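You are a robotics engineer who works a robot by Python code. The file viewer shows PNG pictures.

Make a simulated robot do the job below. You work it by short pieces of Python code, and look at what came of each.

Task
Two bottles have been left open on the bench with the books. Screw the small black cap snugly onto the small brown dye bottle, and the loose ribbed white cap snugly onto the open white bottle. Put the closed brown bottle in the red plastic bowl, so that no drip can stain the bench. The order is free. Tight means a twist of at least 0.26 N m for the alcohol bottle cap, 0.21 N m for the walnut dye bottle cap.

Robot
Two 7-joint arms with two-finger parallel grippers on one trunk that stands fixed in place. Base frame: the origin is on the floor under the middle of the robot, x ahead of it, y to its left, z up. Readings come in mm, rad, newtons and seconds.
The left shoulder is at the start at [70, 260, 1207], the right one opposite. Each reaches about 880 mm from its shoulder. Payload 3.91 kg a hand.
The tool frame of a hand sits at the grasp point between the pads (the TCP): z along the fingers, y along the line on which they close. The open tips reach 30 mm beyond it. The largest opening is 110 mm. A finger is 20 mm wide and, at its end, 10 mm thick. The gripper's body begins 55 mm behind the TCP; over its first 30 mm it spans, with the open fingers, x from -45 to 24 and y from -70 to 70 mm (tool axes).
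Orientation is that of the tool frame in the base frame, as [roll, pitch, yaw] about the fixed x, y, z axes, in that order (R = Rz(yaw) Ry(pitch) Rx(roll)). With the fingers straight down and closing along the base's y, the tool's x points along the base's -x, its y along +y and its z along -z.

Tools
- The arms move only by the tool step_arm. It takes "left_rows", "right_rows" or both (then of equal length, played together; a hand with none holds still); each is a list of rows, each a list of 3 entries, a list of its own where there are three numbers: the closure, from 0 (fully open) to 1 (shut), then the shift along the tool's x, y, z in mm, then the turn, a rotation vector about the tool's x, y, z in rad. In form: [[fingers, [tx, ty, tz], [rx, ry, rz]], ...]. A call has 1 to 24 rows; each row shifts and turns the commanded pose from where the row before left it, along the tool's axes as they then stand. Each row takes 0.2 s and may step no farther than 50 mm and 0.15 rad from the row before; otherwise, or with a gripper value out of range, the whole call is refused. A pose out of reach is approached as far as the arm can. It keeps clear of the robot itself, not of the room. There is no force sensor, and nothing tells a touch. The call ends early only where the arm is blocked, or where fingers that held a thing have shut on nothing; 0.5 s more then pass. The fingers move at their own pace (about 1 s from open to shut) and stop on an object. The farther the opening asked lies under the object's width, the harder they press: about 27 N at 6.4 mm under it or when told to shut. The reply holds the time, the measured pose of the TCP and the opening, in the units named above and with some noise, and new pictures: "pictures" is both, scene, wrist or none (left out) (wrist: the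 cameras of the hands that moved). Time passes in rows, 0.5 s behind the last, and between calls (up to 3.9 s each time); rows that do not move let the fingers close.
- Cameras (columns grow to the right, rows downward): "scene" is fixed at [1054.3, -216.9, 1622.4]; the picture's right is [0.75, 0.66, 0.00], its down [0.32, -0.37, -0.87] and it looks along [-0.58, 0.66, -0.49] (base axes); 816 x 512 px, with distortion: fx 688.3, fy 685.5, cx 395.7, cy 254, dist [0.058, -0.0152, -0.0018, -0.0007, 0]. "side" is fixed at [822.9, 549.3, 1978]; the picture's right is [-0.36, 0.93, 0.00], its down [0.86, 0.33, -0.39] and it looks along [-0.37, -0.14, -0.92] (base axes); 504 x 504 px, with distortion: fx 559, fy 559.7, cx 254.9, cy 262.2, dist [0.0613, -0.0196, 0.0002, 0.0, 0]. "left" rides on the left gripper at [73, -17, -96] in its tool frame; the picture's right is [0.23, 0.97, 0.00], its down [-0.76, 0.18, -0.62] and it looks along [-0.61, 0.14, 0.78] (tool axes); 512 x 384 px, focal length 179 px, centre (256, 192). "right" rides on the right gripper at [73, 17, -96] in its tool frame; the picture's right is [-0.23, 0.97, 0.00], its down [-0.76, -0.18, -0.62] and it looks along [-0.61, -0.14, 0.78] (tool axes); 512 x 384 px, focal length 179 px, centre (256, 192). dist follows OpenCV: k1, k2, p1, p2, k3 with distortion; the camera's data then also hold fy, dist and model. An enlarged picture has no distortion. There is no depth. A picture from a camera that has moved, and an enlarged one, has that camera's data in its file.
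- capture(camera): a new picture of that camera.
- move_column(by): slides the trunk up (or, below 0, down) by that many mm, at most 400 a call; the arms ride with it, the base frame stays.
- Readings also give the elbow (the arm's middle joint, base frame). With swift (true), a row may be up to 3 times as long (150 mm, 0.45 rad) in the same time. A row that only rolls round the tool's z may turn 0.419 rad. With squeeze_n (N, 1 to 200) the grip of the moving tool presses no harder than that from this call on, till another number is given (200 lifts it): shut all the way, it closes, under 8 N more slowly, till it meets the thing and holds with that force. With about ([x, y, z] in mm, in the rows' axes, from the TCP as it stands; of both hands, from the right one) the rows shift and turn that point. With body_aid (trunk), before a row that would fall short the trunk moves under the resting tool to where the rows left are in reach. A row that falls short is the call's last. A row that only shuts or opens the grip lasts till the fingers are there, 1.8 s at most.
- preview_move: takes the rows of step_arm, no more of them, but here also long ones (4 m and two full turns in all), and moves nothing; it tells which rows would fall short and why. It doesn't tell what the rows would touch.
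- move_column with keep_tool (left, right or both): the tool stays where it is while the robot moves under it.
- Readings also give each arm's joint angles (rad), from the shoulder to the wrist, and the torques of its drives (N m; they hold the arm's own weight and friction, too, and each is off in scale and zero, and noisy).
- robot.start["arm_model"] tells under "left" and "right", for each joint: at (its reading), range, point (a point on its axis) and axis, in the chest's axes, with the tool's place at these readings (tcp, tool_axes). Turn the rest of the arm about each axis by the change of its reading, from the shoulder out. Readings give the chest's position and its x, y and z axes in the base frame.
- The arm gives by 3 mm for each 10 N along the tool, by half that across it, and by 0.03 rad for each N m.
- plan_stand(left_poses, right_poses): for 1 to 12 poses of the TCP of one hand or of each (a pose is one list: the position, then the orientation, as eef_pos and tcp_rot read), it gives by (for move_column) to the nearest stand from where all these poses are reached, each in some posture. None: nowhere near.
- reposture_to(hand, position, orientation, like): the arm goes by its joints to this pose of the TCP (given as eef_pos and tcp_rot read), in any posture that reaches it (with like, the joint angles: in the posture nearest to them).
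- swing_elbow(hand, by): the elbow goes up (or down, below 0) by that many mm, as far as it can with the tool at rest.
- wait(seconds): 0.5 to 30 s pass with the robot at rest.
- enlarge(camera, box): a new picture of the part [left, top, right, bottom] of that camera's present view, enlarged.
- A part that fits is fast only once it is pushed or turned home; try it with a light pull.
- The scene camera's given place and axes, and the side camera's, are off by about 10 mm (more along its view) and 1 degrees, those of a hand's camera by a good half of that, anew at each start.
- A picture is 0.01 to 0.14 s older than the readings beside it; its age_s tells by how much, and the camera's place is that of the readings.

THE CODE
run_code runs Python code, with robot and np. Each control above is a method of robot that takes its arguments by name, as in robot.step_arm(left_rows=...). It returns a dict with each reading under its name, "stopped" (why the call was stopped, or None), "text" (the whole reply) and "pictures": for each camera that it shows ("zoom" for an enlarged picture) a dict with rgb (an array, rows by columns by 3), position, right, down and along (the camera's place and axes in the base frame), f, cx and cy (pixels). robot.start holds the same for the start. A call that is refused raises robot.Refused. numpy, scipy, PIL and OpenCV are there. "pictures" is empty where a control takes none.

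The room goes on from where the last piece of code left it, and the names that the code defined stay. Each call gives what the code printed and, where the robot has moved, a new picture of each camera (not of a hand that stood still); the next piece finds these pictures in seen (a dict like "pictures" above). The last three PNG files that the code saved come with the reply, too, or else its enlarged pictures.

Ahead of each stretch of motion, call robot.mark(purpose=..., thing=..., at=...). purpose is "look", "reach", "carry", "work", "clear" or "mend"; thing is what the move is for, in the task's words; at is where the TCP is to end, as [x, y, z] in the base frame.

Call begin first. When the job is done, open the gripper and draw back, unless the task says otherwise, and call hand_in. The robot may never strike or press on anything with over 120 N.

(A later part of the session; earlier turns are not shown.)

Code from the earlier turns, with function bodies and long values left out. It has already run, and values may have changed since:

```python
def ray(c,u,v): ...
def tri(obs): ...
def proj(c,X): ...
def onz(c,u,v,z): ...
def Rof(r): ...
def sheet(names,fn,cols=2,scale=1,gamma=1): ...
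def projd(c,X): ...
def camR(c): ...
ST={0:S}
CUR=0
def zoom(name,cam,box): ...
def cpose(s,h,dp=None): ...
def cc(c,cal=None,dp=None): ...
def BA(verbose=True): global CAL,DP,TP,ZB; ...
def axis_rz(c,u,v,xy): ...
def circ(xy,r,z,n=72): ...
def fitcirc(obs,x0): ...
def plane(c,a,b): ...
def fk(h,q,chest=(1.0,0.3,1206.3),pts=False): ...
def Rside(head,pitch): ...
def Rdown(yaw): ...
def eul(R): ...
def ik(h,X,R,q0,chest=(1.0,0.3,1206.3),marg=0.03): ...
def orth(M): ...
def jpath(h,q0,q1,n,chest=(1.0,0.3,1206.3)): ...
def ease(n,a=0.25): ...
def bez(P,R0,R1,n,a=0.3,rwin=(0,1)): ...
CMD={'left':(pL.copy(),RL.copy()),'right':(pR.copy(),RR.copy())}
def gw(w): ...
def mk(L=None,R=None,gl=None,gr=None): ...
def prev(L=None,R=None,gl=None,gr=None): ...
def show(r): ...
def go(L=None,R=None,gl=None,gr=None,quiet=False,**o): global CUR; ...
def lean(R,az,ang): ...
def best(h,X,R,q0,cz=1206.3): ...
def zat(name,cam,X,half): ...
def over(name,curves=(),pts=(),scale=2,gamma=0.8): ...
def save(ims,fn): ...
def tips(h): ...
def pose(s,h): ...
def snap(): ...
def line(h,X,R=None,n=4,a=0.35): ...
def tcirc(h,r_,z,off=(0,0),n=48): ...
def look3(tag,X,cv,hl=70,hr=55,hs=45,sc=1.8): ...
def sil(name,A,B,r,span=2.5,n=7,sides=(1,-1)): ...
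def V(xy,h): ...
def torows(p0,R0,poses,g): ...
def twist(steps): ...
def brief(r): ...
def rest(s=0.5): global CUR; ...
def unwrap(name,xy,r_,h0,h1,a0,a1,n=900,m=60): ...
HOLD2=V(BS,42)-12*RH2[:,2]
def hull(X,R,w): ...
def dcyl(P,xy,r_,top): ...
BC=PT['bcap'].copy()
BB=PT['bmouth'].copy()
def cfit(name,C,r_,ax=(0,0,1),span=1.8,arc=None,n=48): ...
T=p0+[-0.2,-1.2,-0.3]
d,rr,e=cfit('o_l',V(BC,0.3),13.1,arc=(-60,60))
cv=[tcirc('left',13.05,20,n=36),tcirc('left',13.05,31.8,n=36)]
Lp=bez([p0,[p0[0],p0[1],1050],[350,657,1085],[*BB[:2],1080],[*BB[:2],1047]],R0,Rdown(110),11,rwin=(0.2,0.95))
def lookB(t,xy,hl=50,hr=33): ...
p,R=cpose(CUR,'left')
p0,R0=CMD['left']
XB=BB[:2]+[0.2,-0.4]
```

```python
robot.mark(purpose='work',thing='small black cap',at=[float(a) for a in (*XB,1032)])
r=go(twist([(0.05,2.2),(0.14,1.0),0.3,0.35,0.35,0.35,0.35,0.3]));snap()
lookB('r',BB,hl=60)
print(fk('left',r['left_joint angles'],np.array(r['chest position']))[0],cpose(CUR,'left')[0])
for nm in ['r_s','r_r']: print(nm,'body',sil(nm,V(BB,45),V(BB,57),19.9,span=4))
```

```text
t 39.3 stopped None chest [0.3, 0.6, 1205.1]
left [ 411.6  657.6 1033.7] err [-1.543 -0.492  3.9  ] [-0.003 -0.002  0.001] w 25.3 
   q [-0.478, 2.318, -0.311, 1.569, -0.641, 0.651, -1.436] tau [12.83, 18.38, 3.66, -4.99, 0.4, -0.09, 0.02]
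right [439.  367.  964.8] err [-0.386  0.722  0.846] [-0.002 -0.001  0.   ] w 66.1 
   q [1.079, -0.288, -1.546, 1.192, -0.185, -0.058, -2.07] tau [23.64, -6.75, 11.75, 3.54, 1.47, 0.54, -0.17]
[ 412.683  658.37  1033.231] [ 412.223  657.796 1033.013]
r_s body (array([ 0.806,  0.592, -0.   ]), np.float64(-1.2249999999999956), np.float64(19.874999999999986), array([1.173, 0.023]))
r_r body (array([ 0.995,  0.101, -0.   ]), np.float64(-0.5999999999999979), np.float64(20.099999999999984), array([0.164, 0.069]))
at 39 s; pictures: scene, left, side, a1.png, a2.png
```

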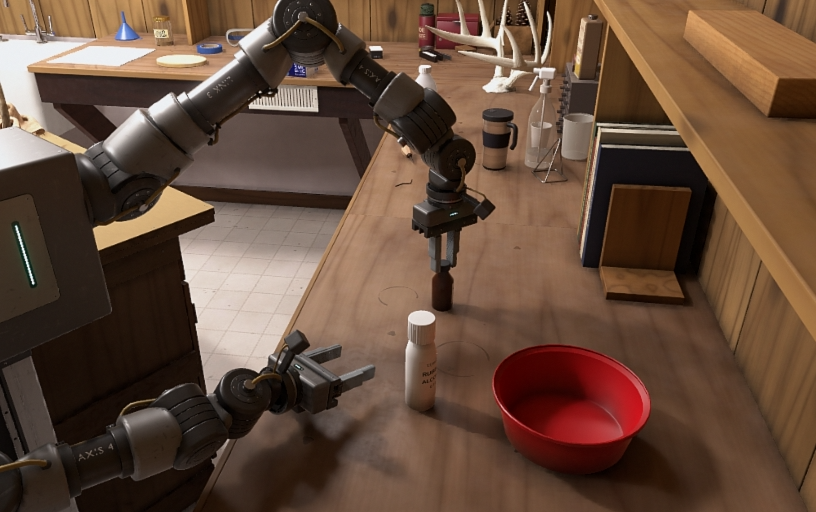

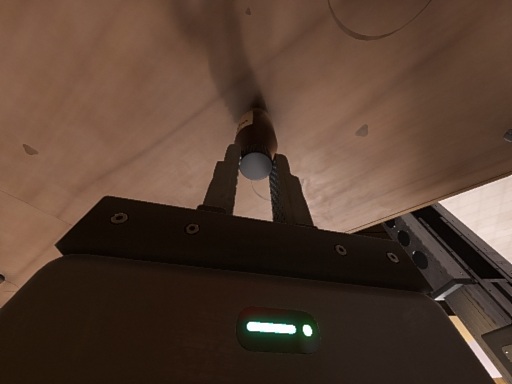

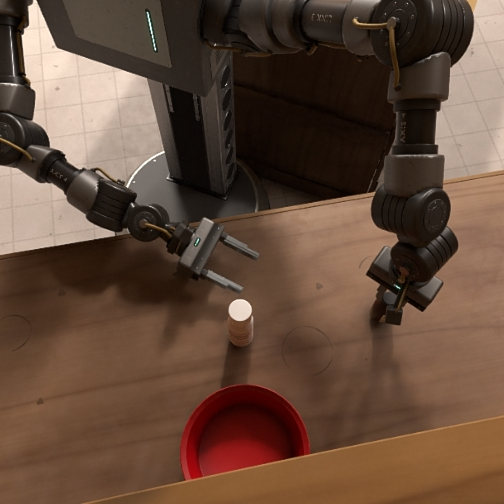

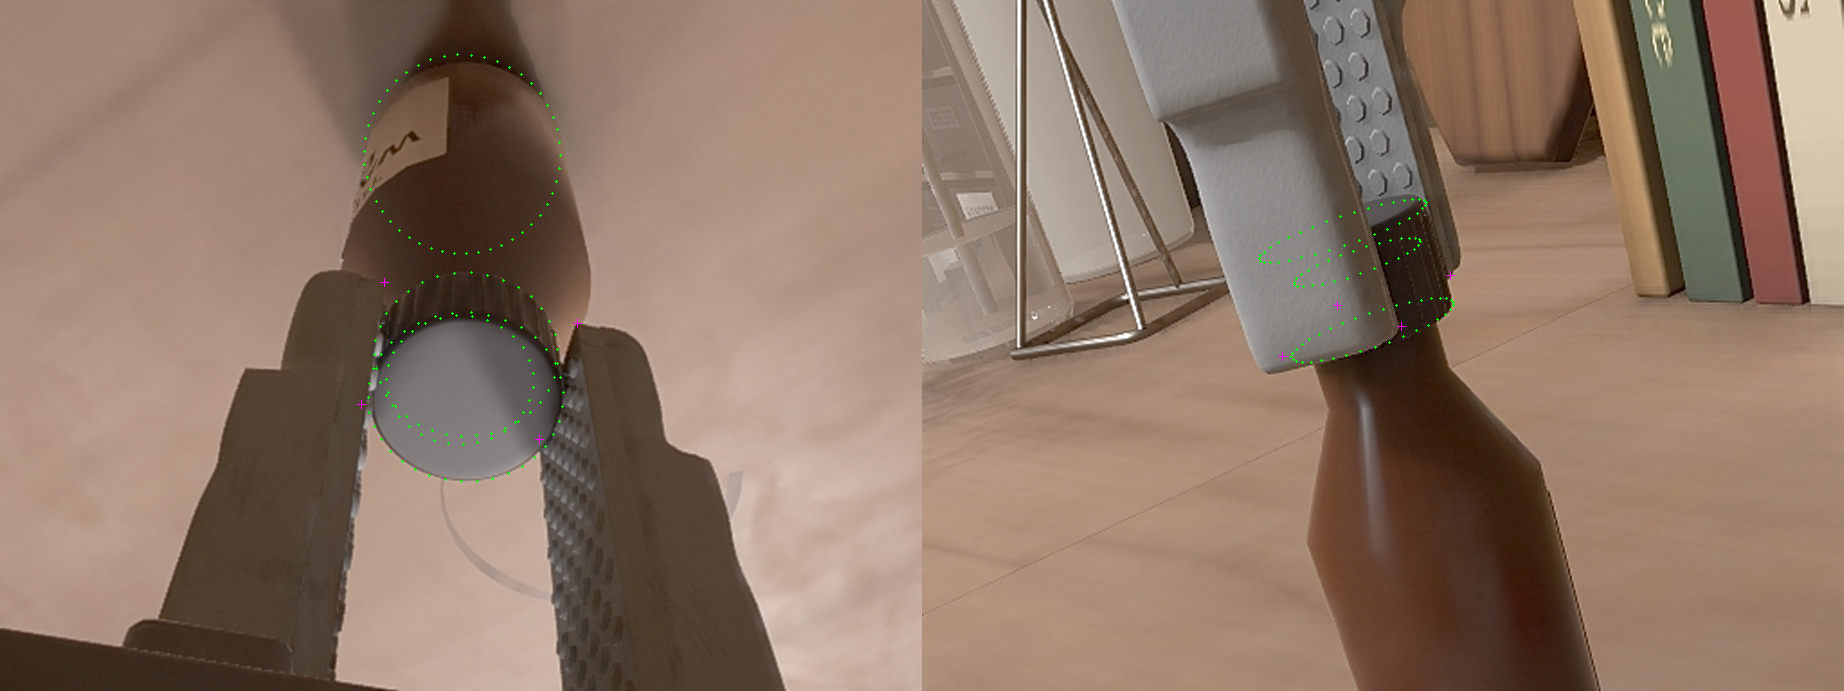

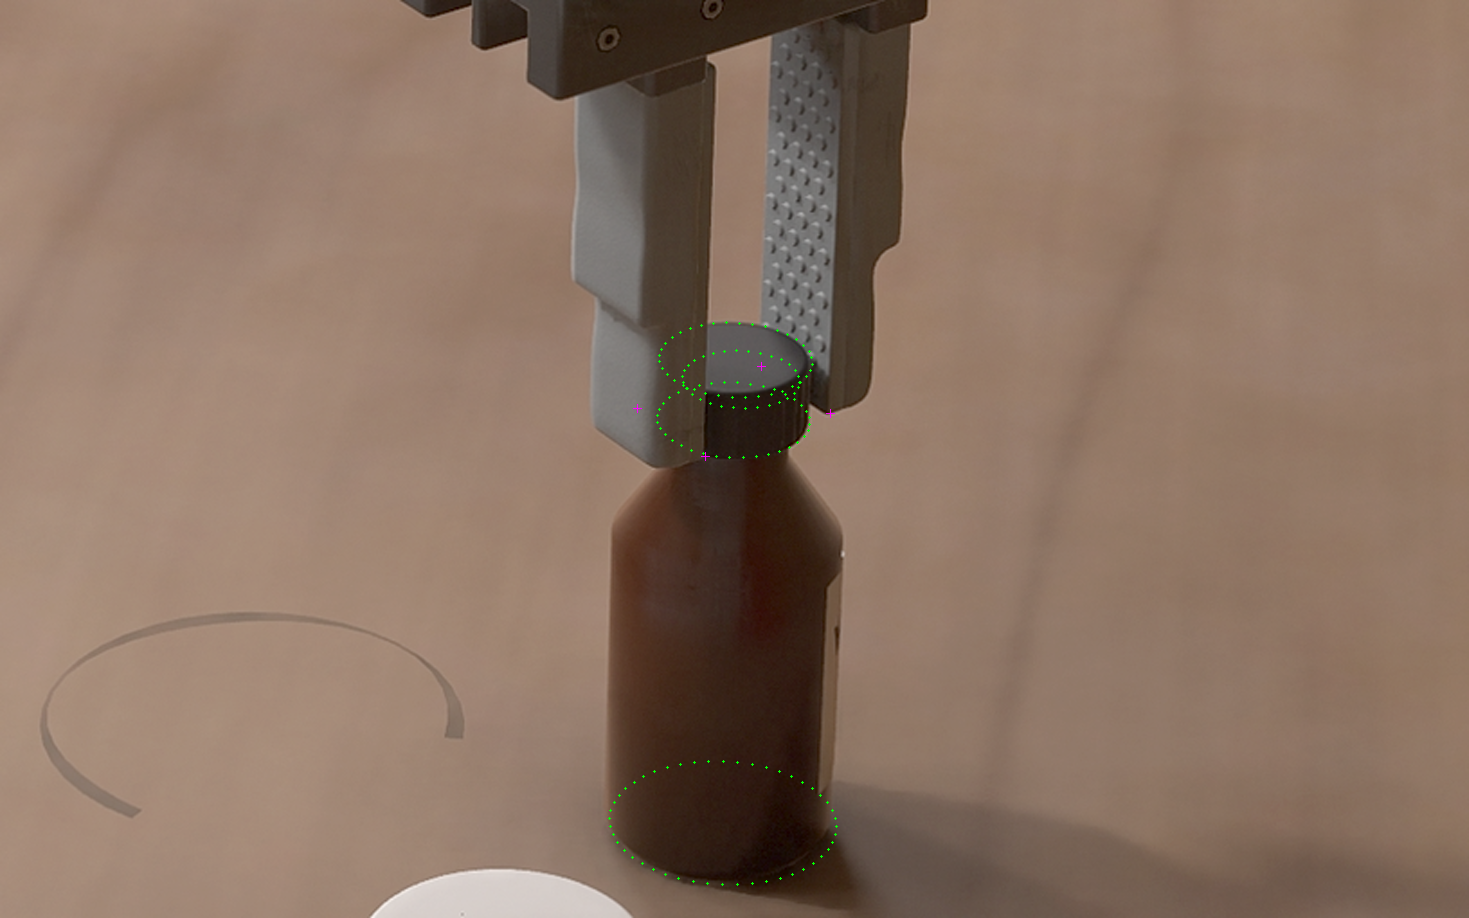

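```python
prs=np.mean([cpose(s,'right')[0] for s in range(CUR-5,CUR+1)],0);Rr=cpose(CUR,'right')[1];BS=(prs+12*Rr[:,2])[:2];print(BS)
robot.mark(purpose='carry',thing='brown dye bottle',at=[float(a) for a in (*BS,1033)])
p0,R0=CMD['left']
r=go(line('left',[*XB,1038],n=2));snap()
lookB('s',BB,hl=60)
print(fk('left',r['left_joint angles'],np.array(r['chest position']))[0],cpose(CUR,'left')[0])
p0,R0=CMD['left']
Lp=bez([p0,[415,620,1046],[BS[0]+5,BS[1]+100,1046],[*BS,1046],[*BS,1035]],R0,Rdown(131),22,a=0.18)
for X,R in Lp[-6:]: print(X)
prev(Lp)
```

```text
[440.433 378.152]
t 40.3 stopped None chest [0.0, 1.0, 1205.4]
left [ 412.6  657.3 1038.8] err [-0.543 -0.792  0.8  ] [-0.005 -0.002 -0.001] w 25.3 
   q [-0.468, 2.325, -0.314, 1.567, -0.646, 0.663, -1.442] tau [14.74, 19.78, 4.33, -6.42, 0.04, -0.07, 0.11]
right [439.6 367.5 964.5] err [0.214 1.222 0.546] [-0.005 -0.001  0.001] w 66.1 
   q [1.079, -0.288, -1.546, 1.192, -0.185, -0.058, -2.07] tau [23.27, -6.43, 11.7, 3.47, 1.46, 0.54, -0.15]
[ 412.686  658.503 1039.452] [ 412.15   658.778 1038.43 ]
[ 439.679  423.809 1043.226]
[ 440.305  408.131 1042.219]
[ 440.592  394.313 1040.778]
[ 440.59  384.56 1038.96]
[ 440.471  379.107 1036.665]
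[ 440.433  378.152 1035.   ]
left_rows 22 max step 15.7 0.142
every row is in reach
at 40 s; pictures: scene, left, side, a1.png, a2.png
```

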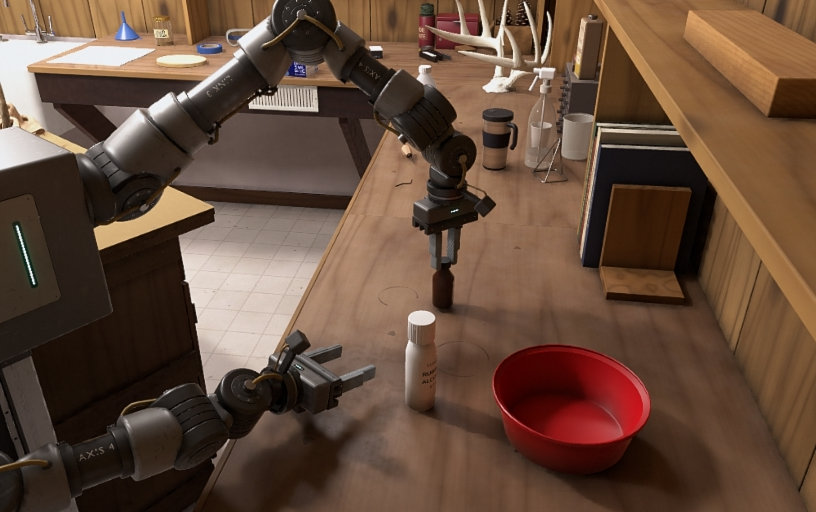

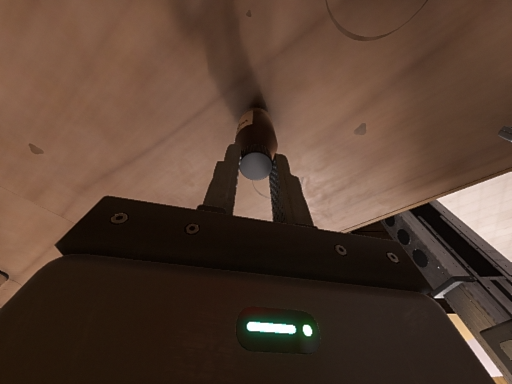

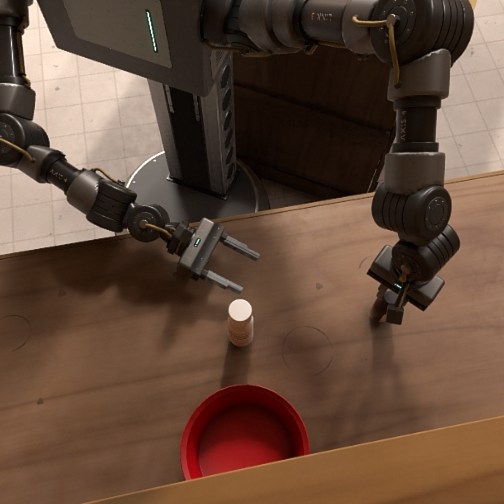

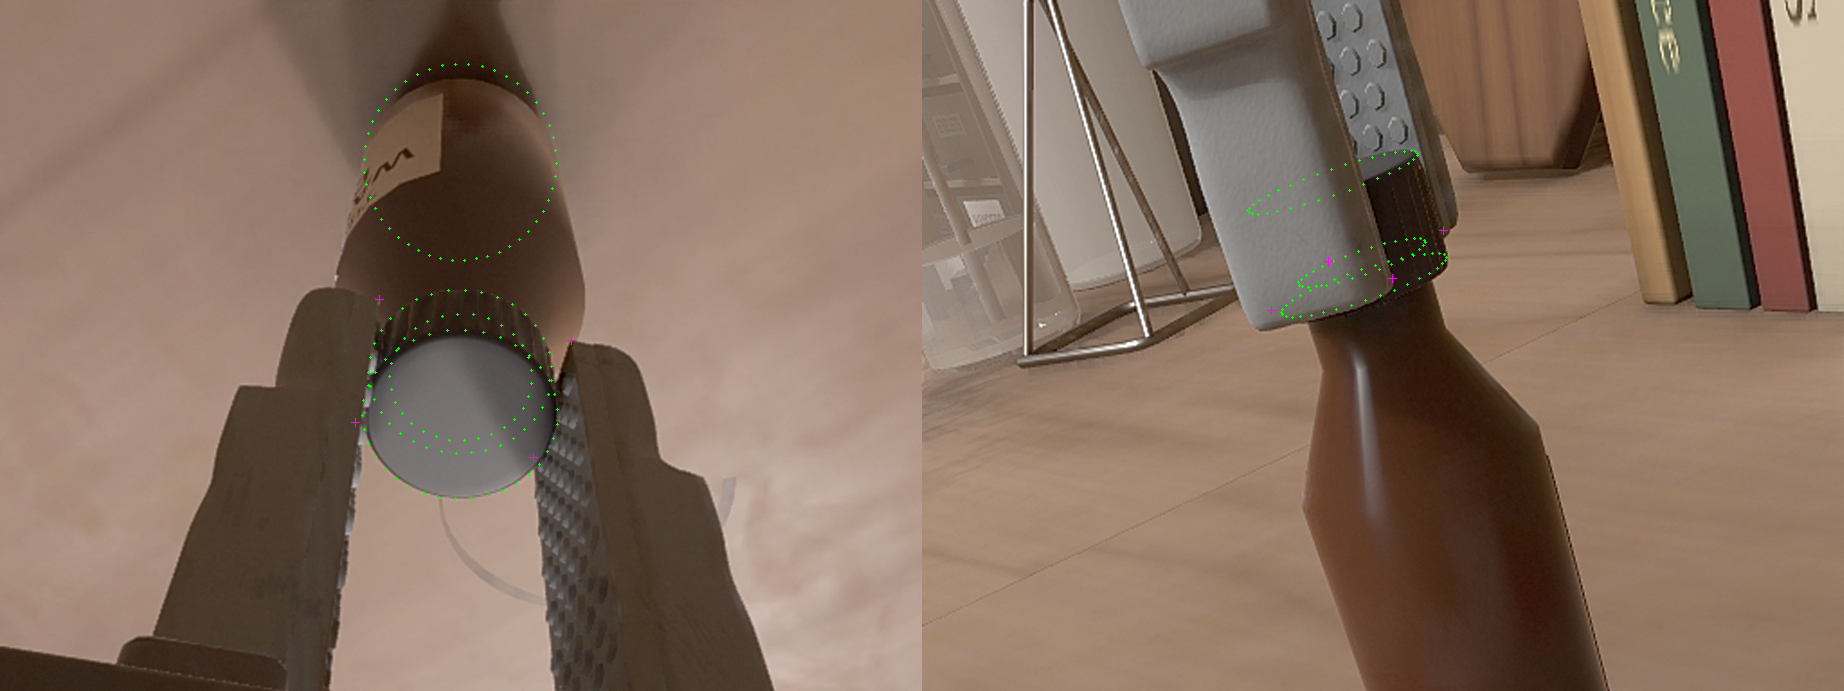

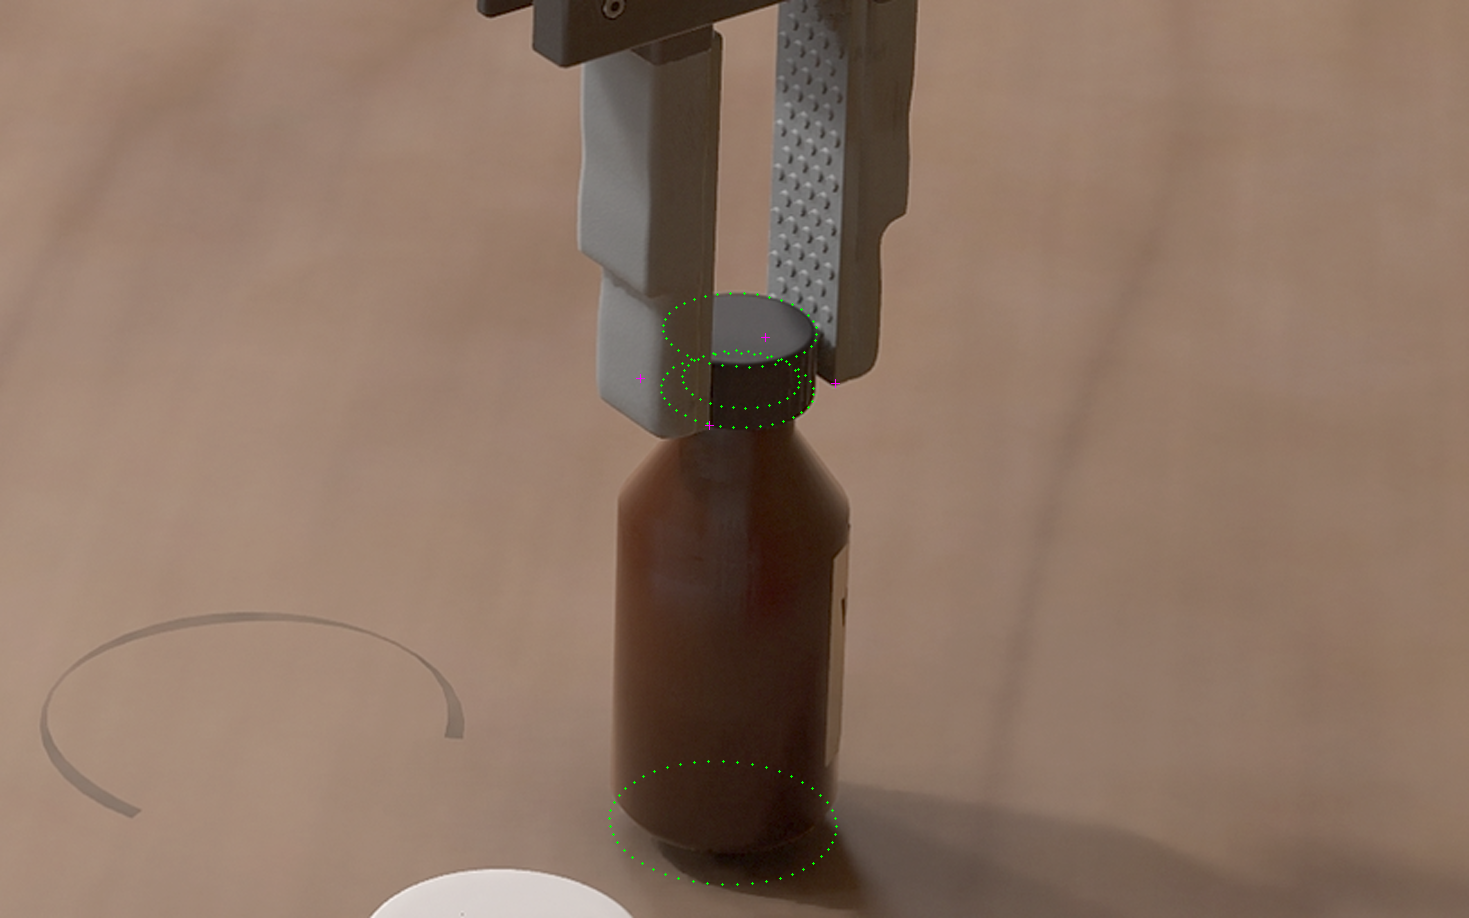

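```python
Lp=bez([p0,[415,620,1046],[BS[0]+5,BS[1]+100,1046],[*BS,1050],[*BS,1032.6]],R0,Rdown(131),22,a=0.18,rwin=(0,0.99))
prev(Lp)
r=go(Lp,[CMD['right']]*22,gr=[gw(66)]*21+[gw(60)]);snap()
lookB('t',BS,hl=60,hr=100)
print(fk('left',r['left_joint angles'],np.array(r['chest position']))[0],cpose(CUR,'left')[0])
for nm in ['t_s','t_r','t_l']: print(nm,'body',sil(nm,V(BS,50),V(BS,58),19.9,span=3))
print(sil('t_r',V(BS,10),V(BS,30),19.9,span=3))
pr,Rr=cpose(CUR,'right');print(pr+12*Rr[:,2])
```

```text
left_rows 22 max step 15.8 0.143
every row is in reach
t 45.5 stopped None chest [-0.9, 1.0, 1206.5]
left [ 439.9  378.2 1034.9] err [-0.533  0.048  2.3  ] [-0.001  0.001 -0.004] w 25.3 
   q [-0.674, 2.386, 0.51, 2.124, -0.962, 0.344, 1.848] tau [18.71, 9.98, 5.84, -4.01, -0.09, 0.01, 0.11]
right [441.5 366.7 965.1] err [2.114 0.422 1.146] [-0.005 -0.     0.003] w 60.2 
   q [1.079, -0.288, -1.546, 1.189, -0.185, -0.056, -2.07] tau [23.22, -6.56, 11.8, 3.37, 1.48, 0.55, -0.14]
[ 438.561  378.952 1035.16 ] [ 439.719  378.514 1034.287]
t_s body (array([ 0.696,  0.718, -0.   ]), np.float64(-0.6999999999999975), np.float64(19.849999999999987), array([0.023, 0.611]))
t_r body (array([ 0.992,  0.128, -0.   ]), np.float64(-0.8749999999999969), np.float64(19.524999999999988), array([0.042, 0.946]))
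t_l body (array([-0.599, -0.801,  0.   ]), np.float64(0.2499999999999991), np.float64(20.099999999999987), array([0.078, 0.038]))
(array([ 0.992,  0.128, -0.   ]), np.float64(0.32499999999999885), np.float64(17.824999999999996), array([0.445, 1.784]))
[441.103 378.444 961.693]
at 45 s; pictures: scene, right, left, side, a1.png, a2.png
```

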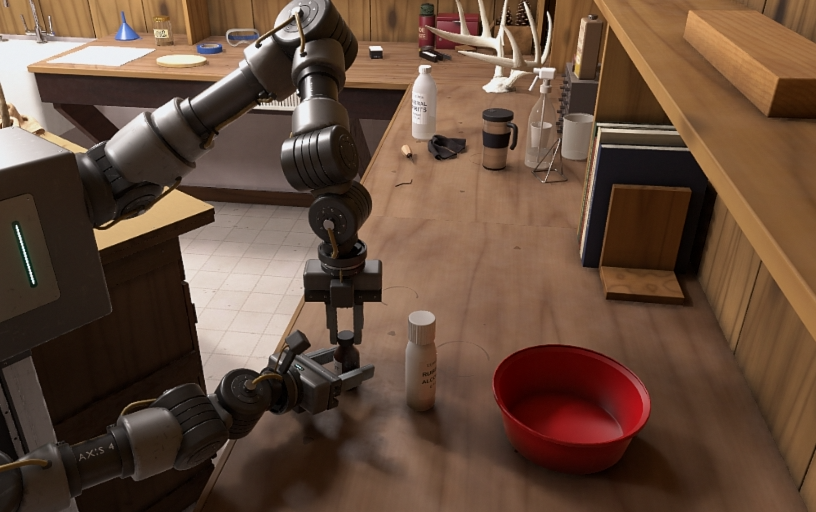

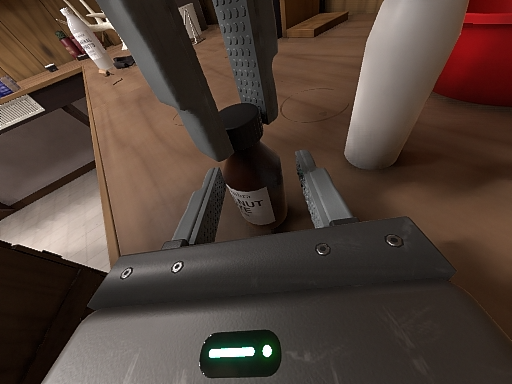

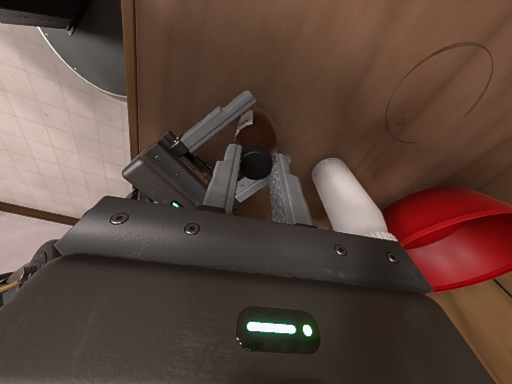

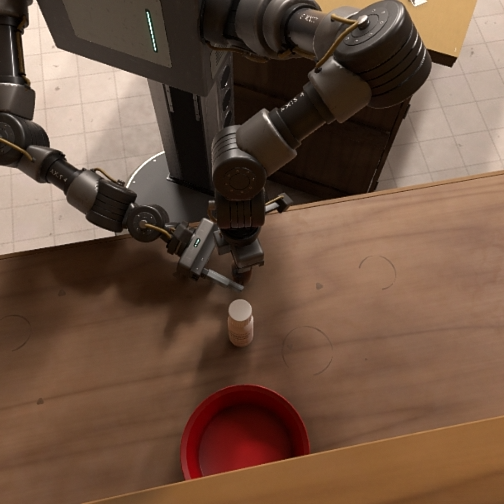

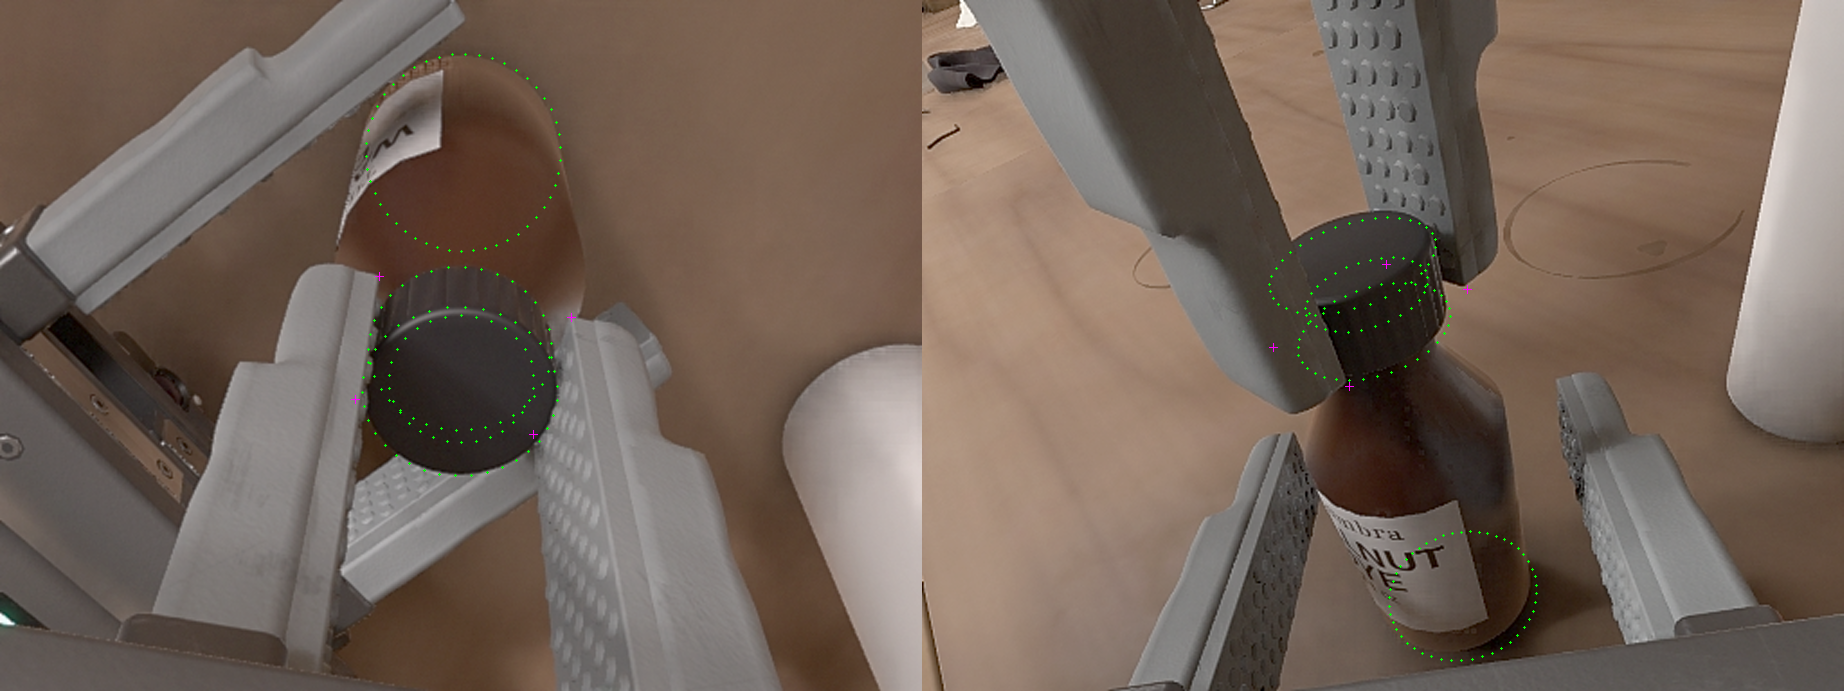

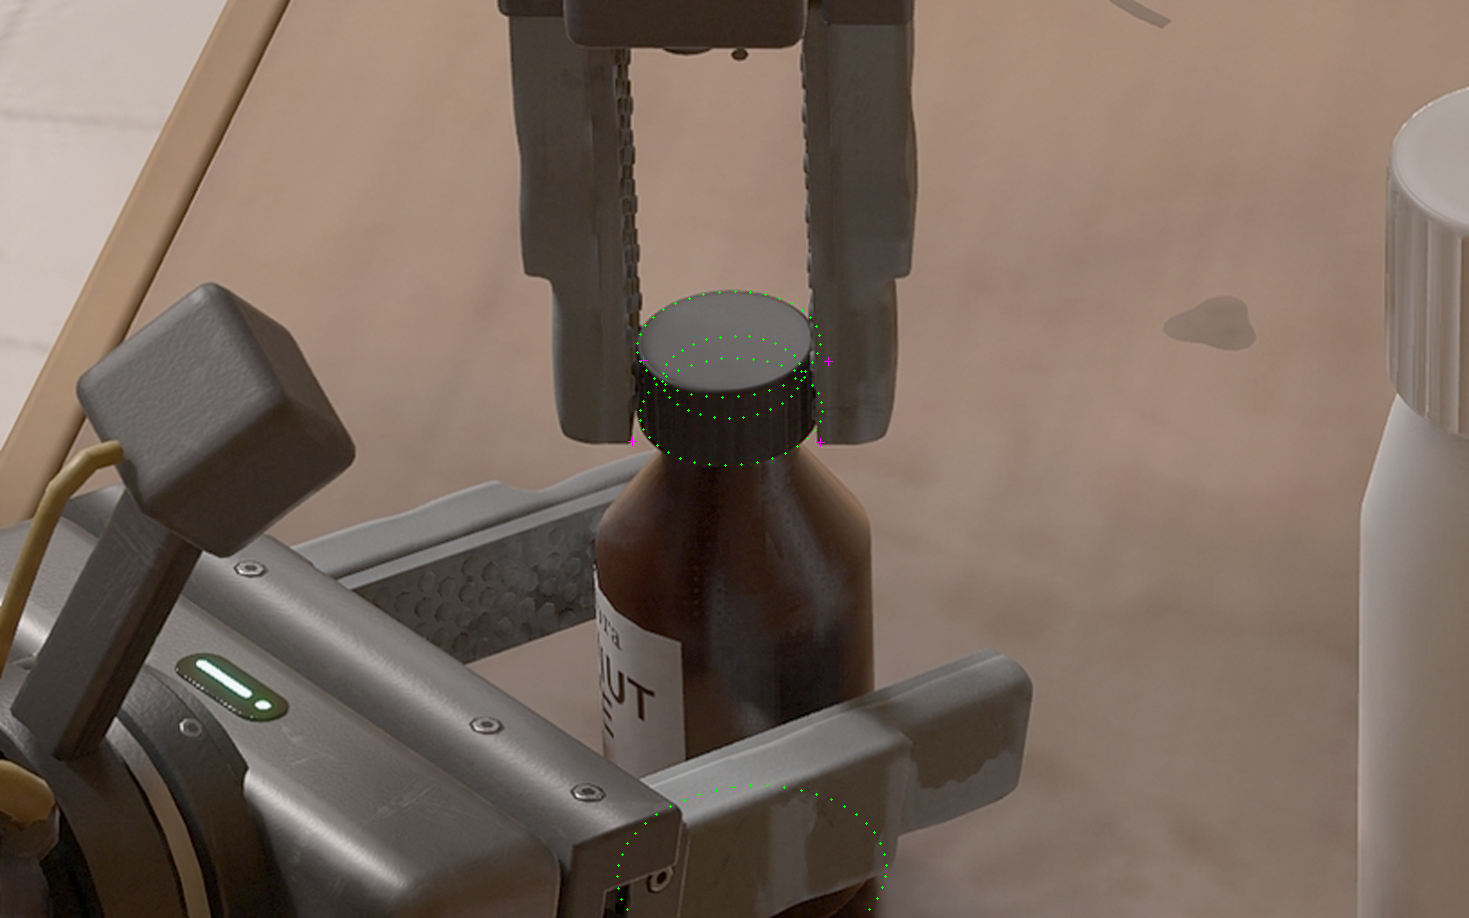

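```python
p0,R0=CMD['left'];T=p0+[1.1,0,-1.0]
robot.mark(purpose='reach',thing='brown dye bottle',at=[float(a) for a in HOLD2])
r=go([(T,R0)]*2,[CMD['right']]*2,gr=[gw(60),1.0])
assert 36<r['right_gripper_width']<42
robot.mark(purpose='work',thing='small black cap',at=[float(a) for a in (*T[:2],1031)])
r=go(twist([(0.14,0.8),0.3]+[0.4]*4+[0.3,(0.14,0.5)]),squeeze_n=19)
for i in range(7):
    if r['left_joint torques'][6]<-0.08 or r['stopped'] or r['left_joint angles'][6]<-2.62: break
    r=go(twist([0.3]),quiet=True);brief(r)
show(r);snap()
lookB('u',BS,hl=60,hr=100)
```

```text
t 47.1 stopped None chest [-0.9, 1.1, 1206.5]
left [ 442.2  377.9 1035. ] err [ 0.667 -0.252  3.4  ] [-0.001 -0.002 -0.004] w 25.3 
   q [-0.675, 2.386, 0.51, 2.122, -0.96, 0.342, 1.848] tau [17.55, 8.97, 4.92, -3.93, -0.31, -0.07, 0.08]
right [441.1 366.9 964.6] err [1.714 0.622 0.646] [-0.005 -0.002  0.001] w 38.9 
   q [1.077, -0.288, -1.548, 1.189, -0.183, -0.056, -2.073] tau [24.1, -7.14, 13.12, 4.35, 1.76, 0.89, -0.24]
t 49.1 stopped None chest [-0.9, 1.2, 1206.9]
left [ 442.   377.6 1031.9] err [ 0.467 -0.552  1.6  ] [-0.002 -0.001  0.005] w 25.0 
   q [-0.679, 2.384, 0.51, 2.121, -0.956, 0.34, -0.628] tau [16.39, 10.19, 5.13, -3.23, 0.01, -0.18, -0.13]
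right [441.1 366.8 964.7] err [1.714 0.522 0.746] [-0.003  0.002 -0.006] w 38.9 
   q [1.073, -0.288, -1.546, 1.192, -0.18, -0.061, -2.072] tau [24.82, -7.74, 13.87, 4.38, 2.18, 1.11, -0.24]
t 49.1 stopped None chest [-0.9, 1.2, 1206.9]
left [ 442.   377.6 1031.9] err [ 0.467 -0.552  1.6  ] [-0.002 -0.001  0.005] w 25.0 
   q [-0.679, 2.384, 0.51, 2.121, -0.956, 0.34, -0.628] tau [16.39, 10.19, 5.13, -3.23, 0.01, -0.18, -0.13]
right [441.1 366.8 964.7] err [1.714 0.522 0.746] [-0.003  0.002 -0.006] w 38.9 
   q [1.073, -0.288, -1.546, 1.192, -0.18, -0.061, -2.072] tau [24.82, -7.74, 13.87, 4.38, 2.18, 1.11, -0.24]
at 49 s; pictures: scene, right, left, side, a1.png, a2.png
```

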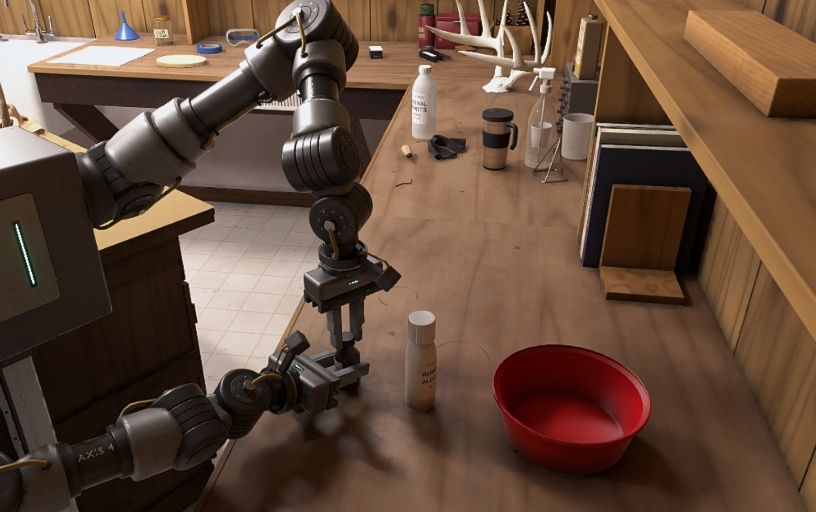

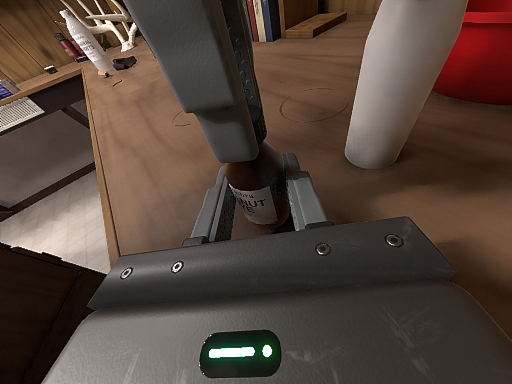

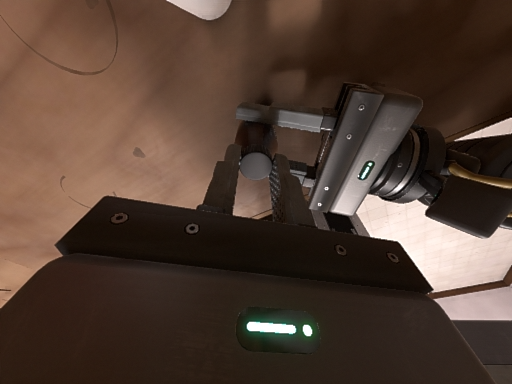

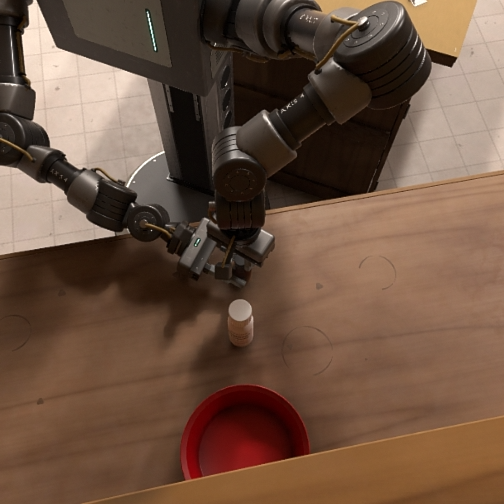

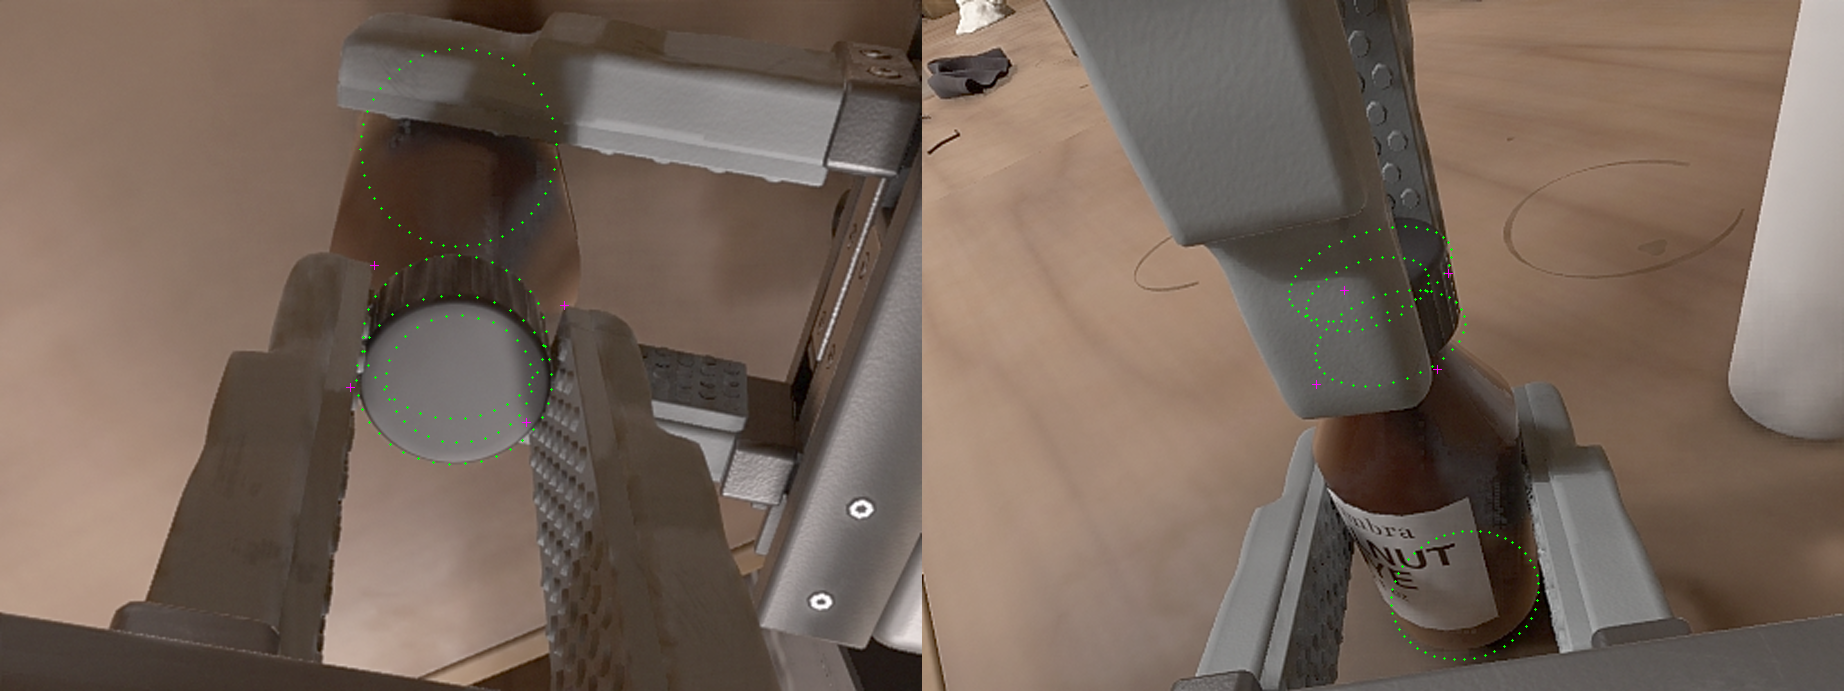

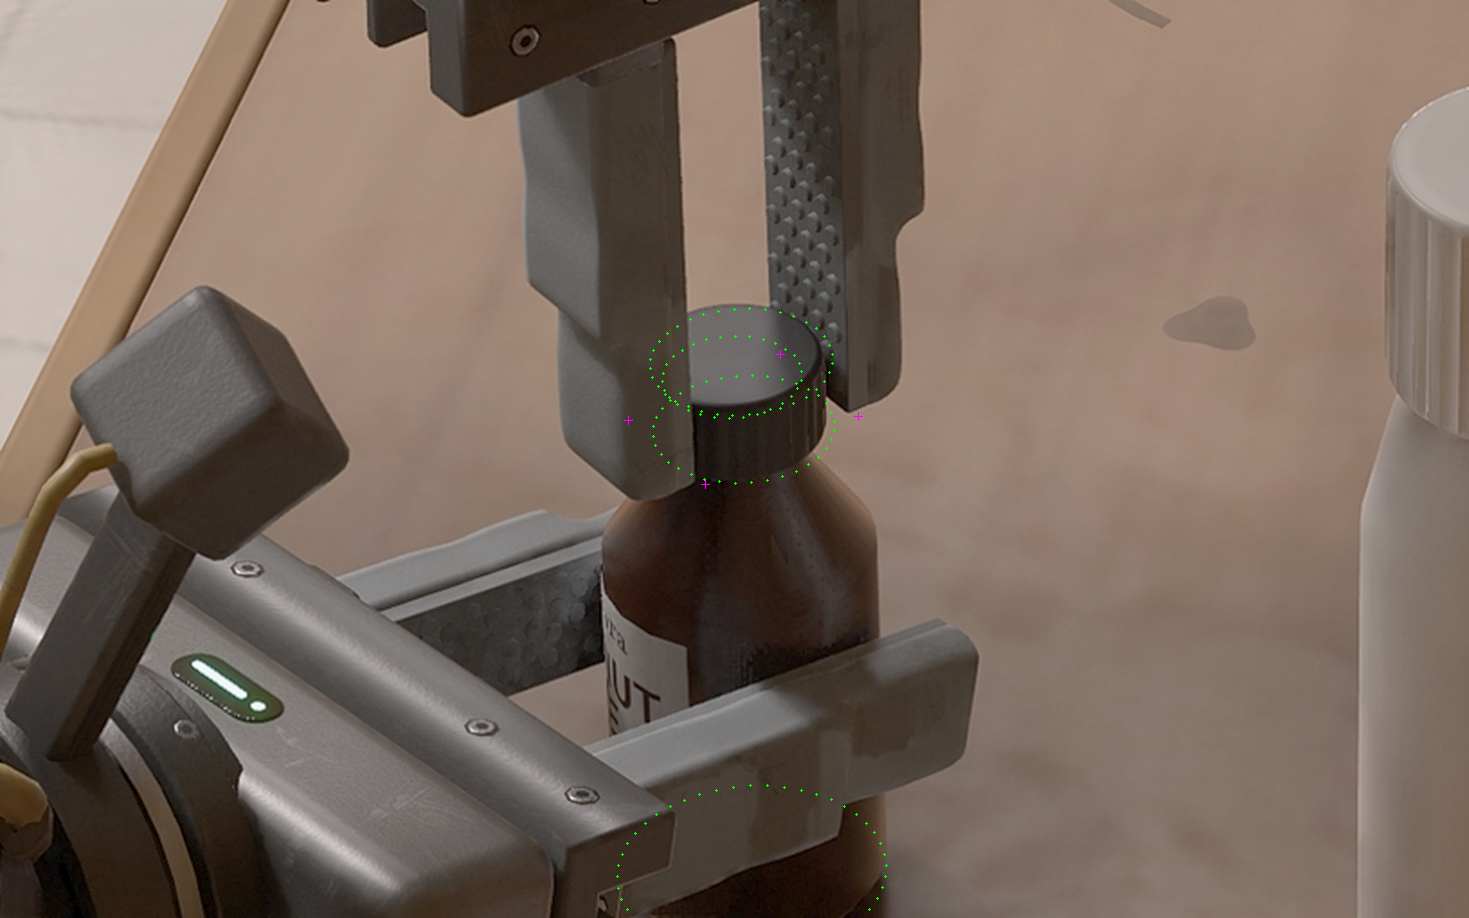

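```python
r=go(twist([0.1,0.1]));snap()
zat('v_l','left',V(BS,80),60);zat('v_r','right',V(BS,80),100)
save([over('u_l',[],[],1.6,0.55),over('v_l',[],[],1.6,0.55)],'a1.png')
save([over('u_r',[],[],1.6,0.55),over('v_r',[],[],1.6,0.55)],'a2.png')
```

```text
t 49.9 stopped None chest [-1.0, 1.0, 1206.9]
left [ 441.9  377.3 1031.9] err [ 0.367 -0.852  1.6  ] [-0.005  0.003  0.009] w 25.0 
   q [-0.675, 2.391, 0.497, 2.121, -0.944, 0.342, -0.82] tau [15.82, 9.53, 4.72, -3.32, 0.12, -0.01, -0.41]
right [441.  366.6 964.7] err [1.614 0.322 0.746] [ 0.003  0.001 -0.011] w 38.9 
   q [1.072, -0.286, -1.546, 1.196, -0.176, -0.068, -2.072] tau [25.91, -8.42, 14.38, 4.24, 2.01, 1.28, -0.18]
at 50 s; pictures: scene, left, side, a1.png, a2.png
```

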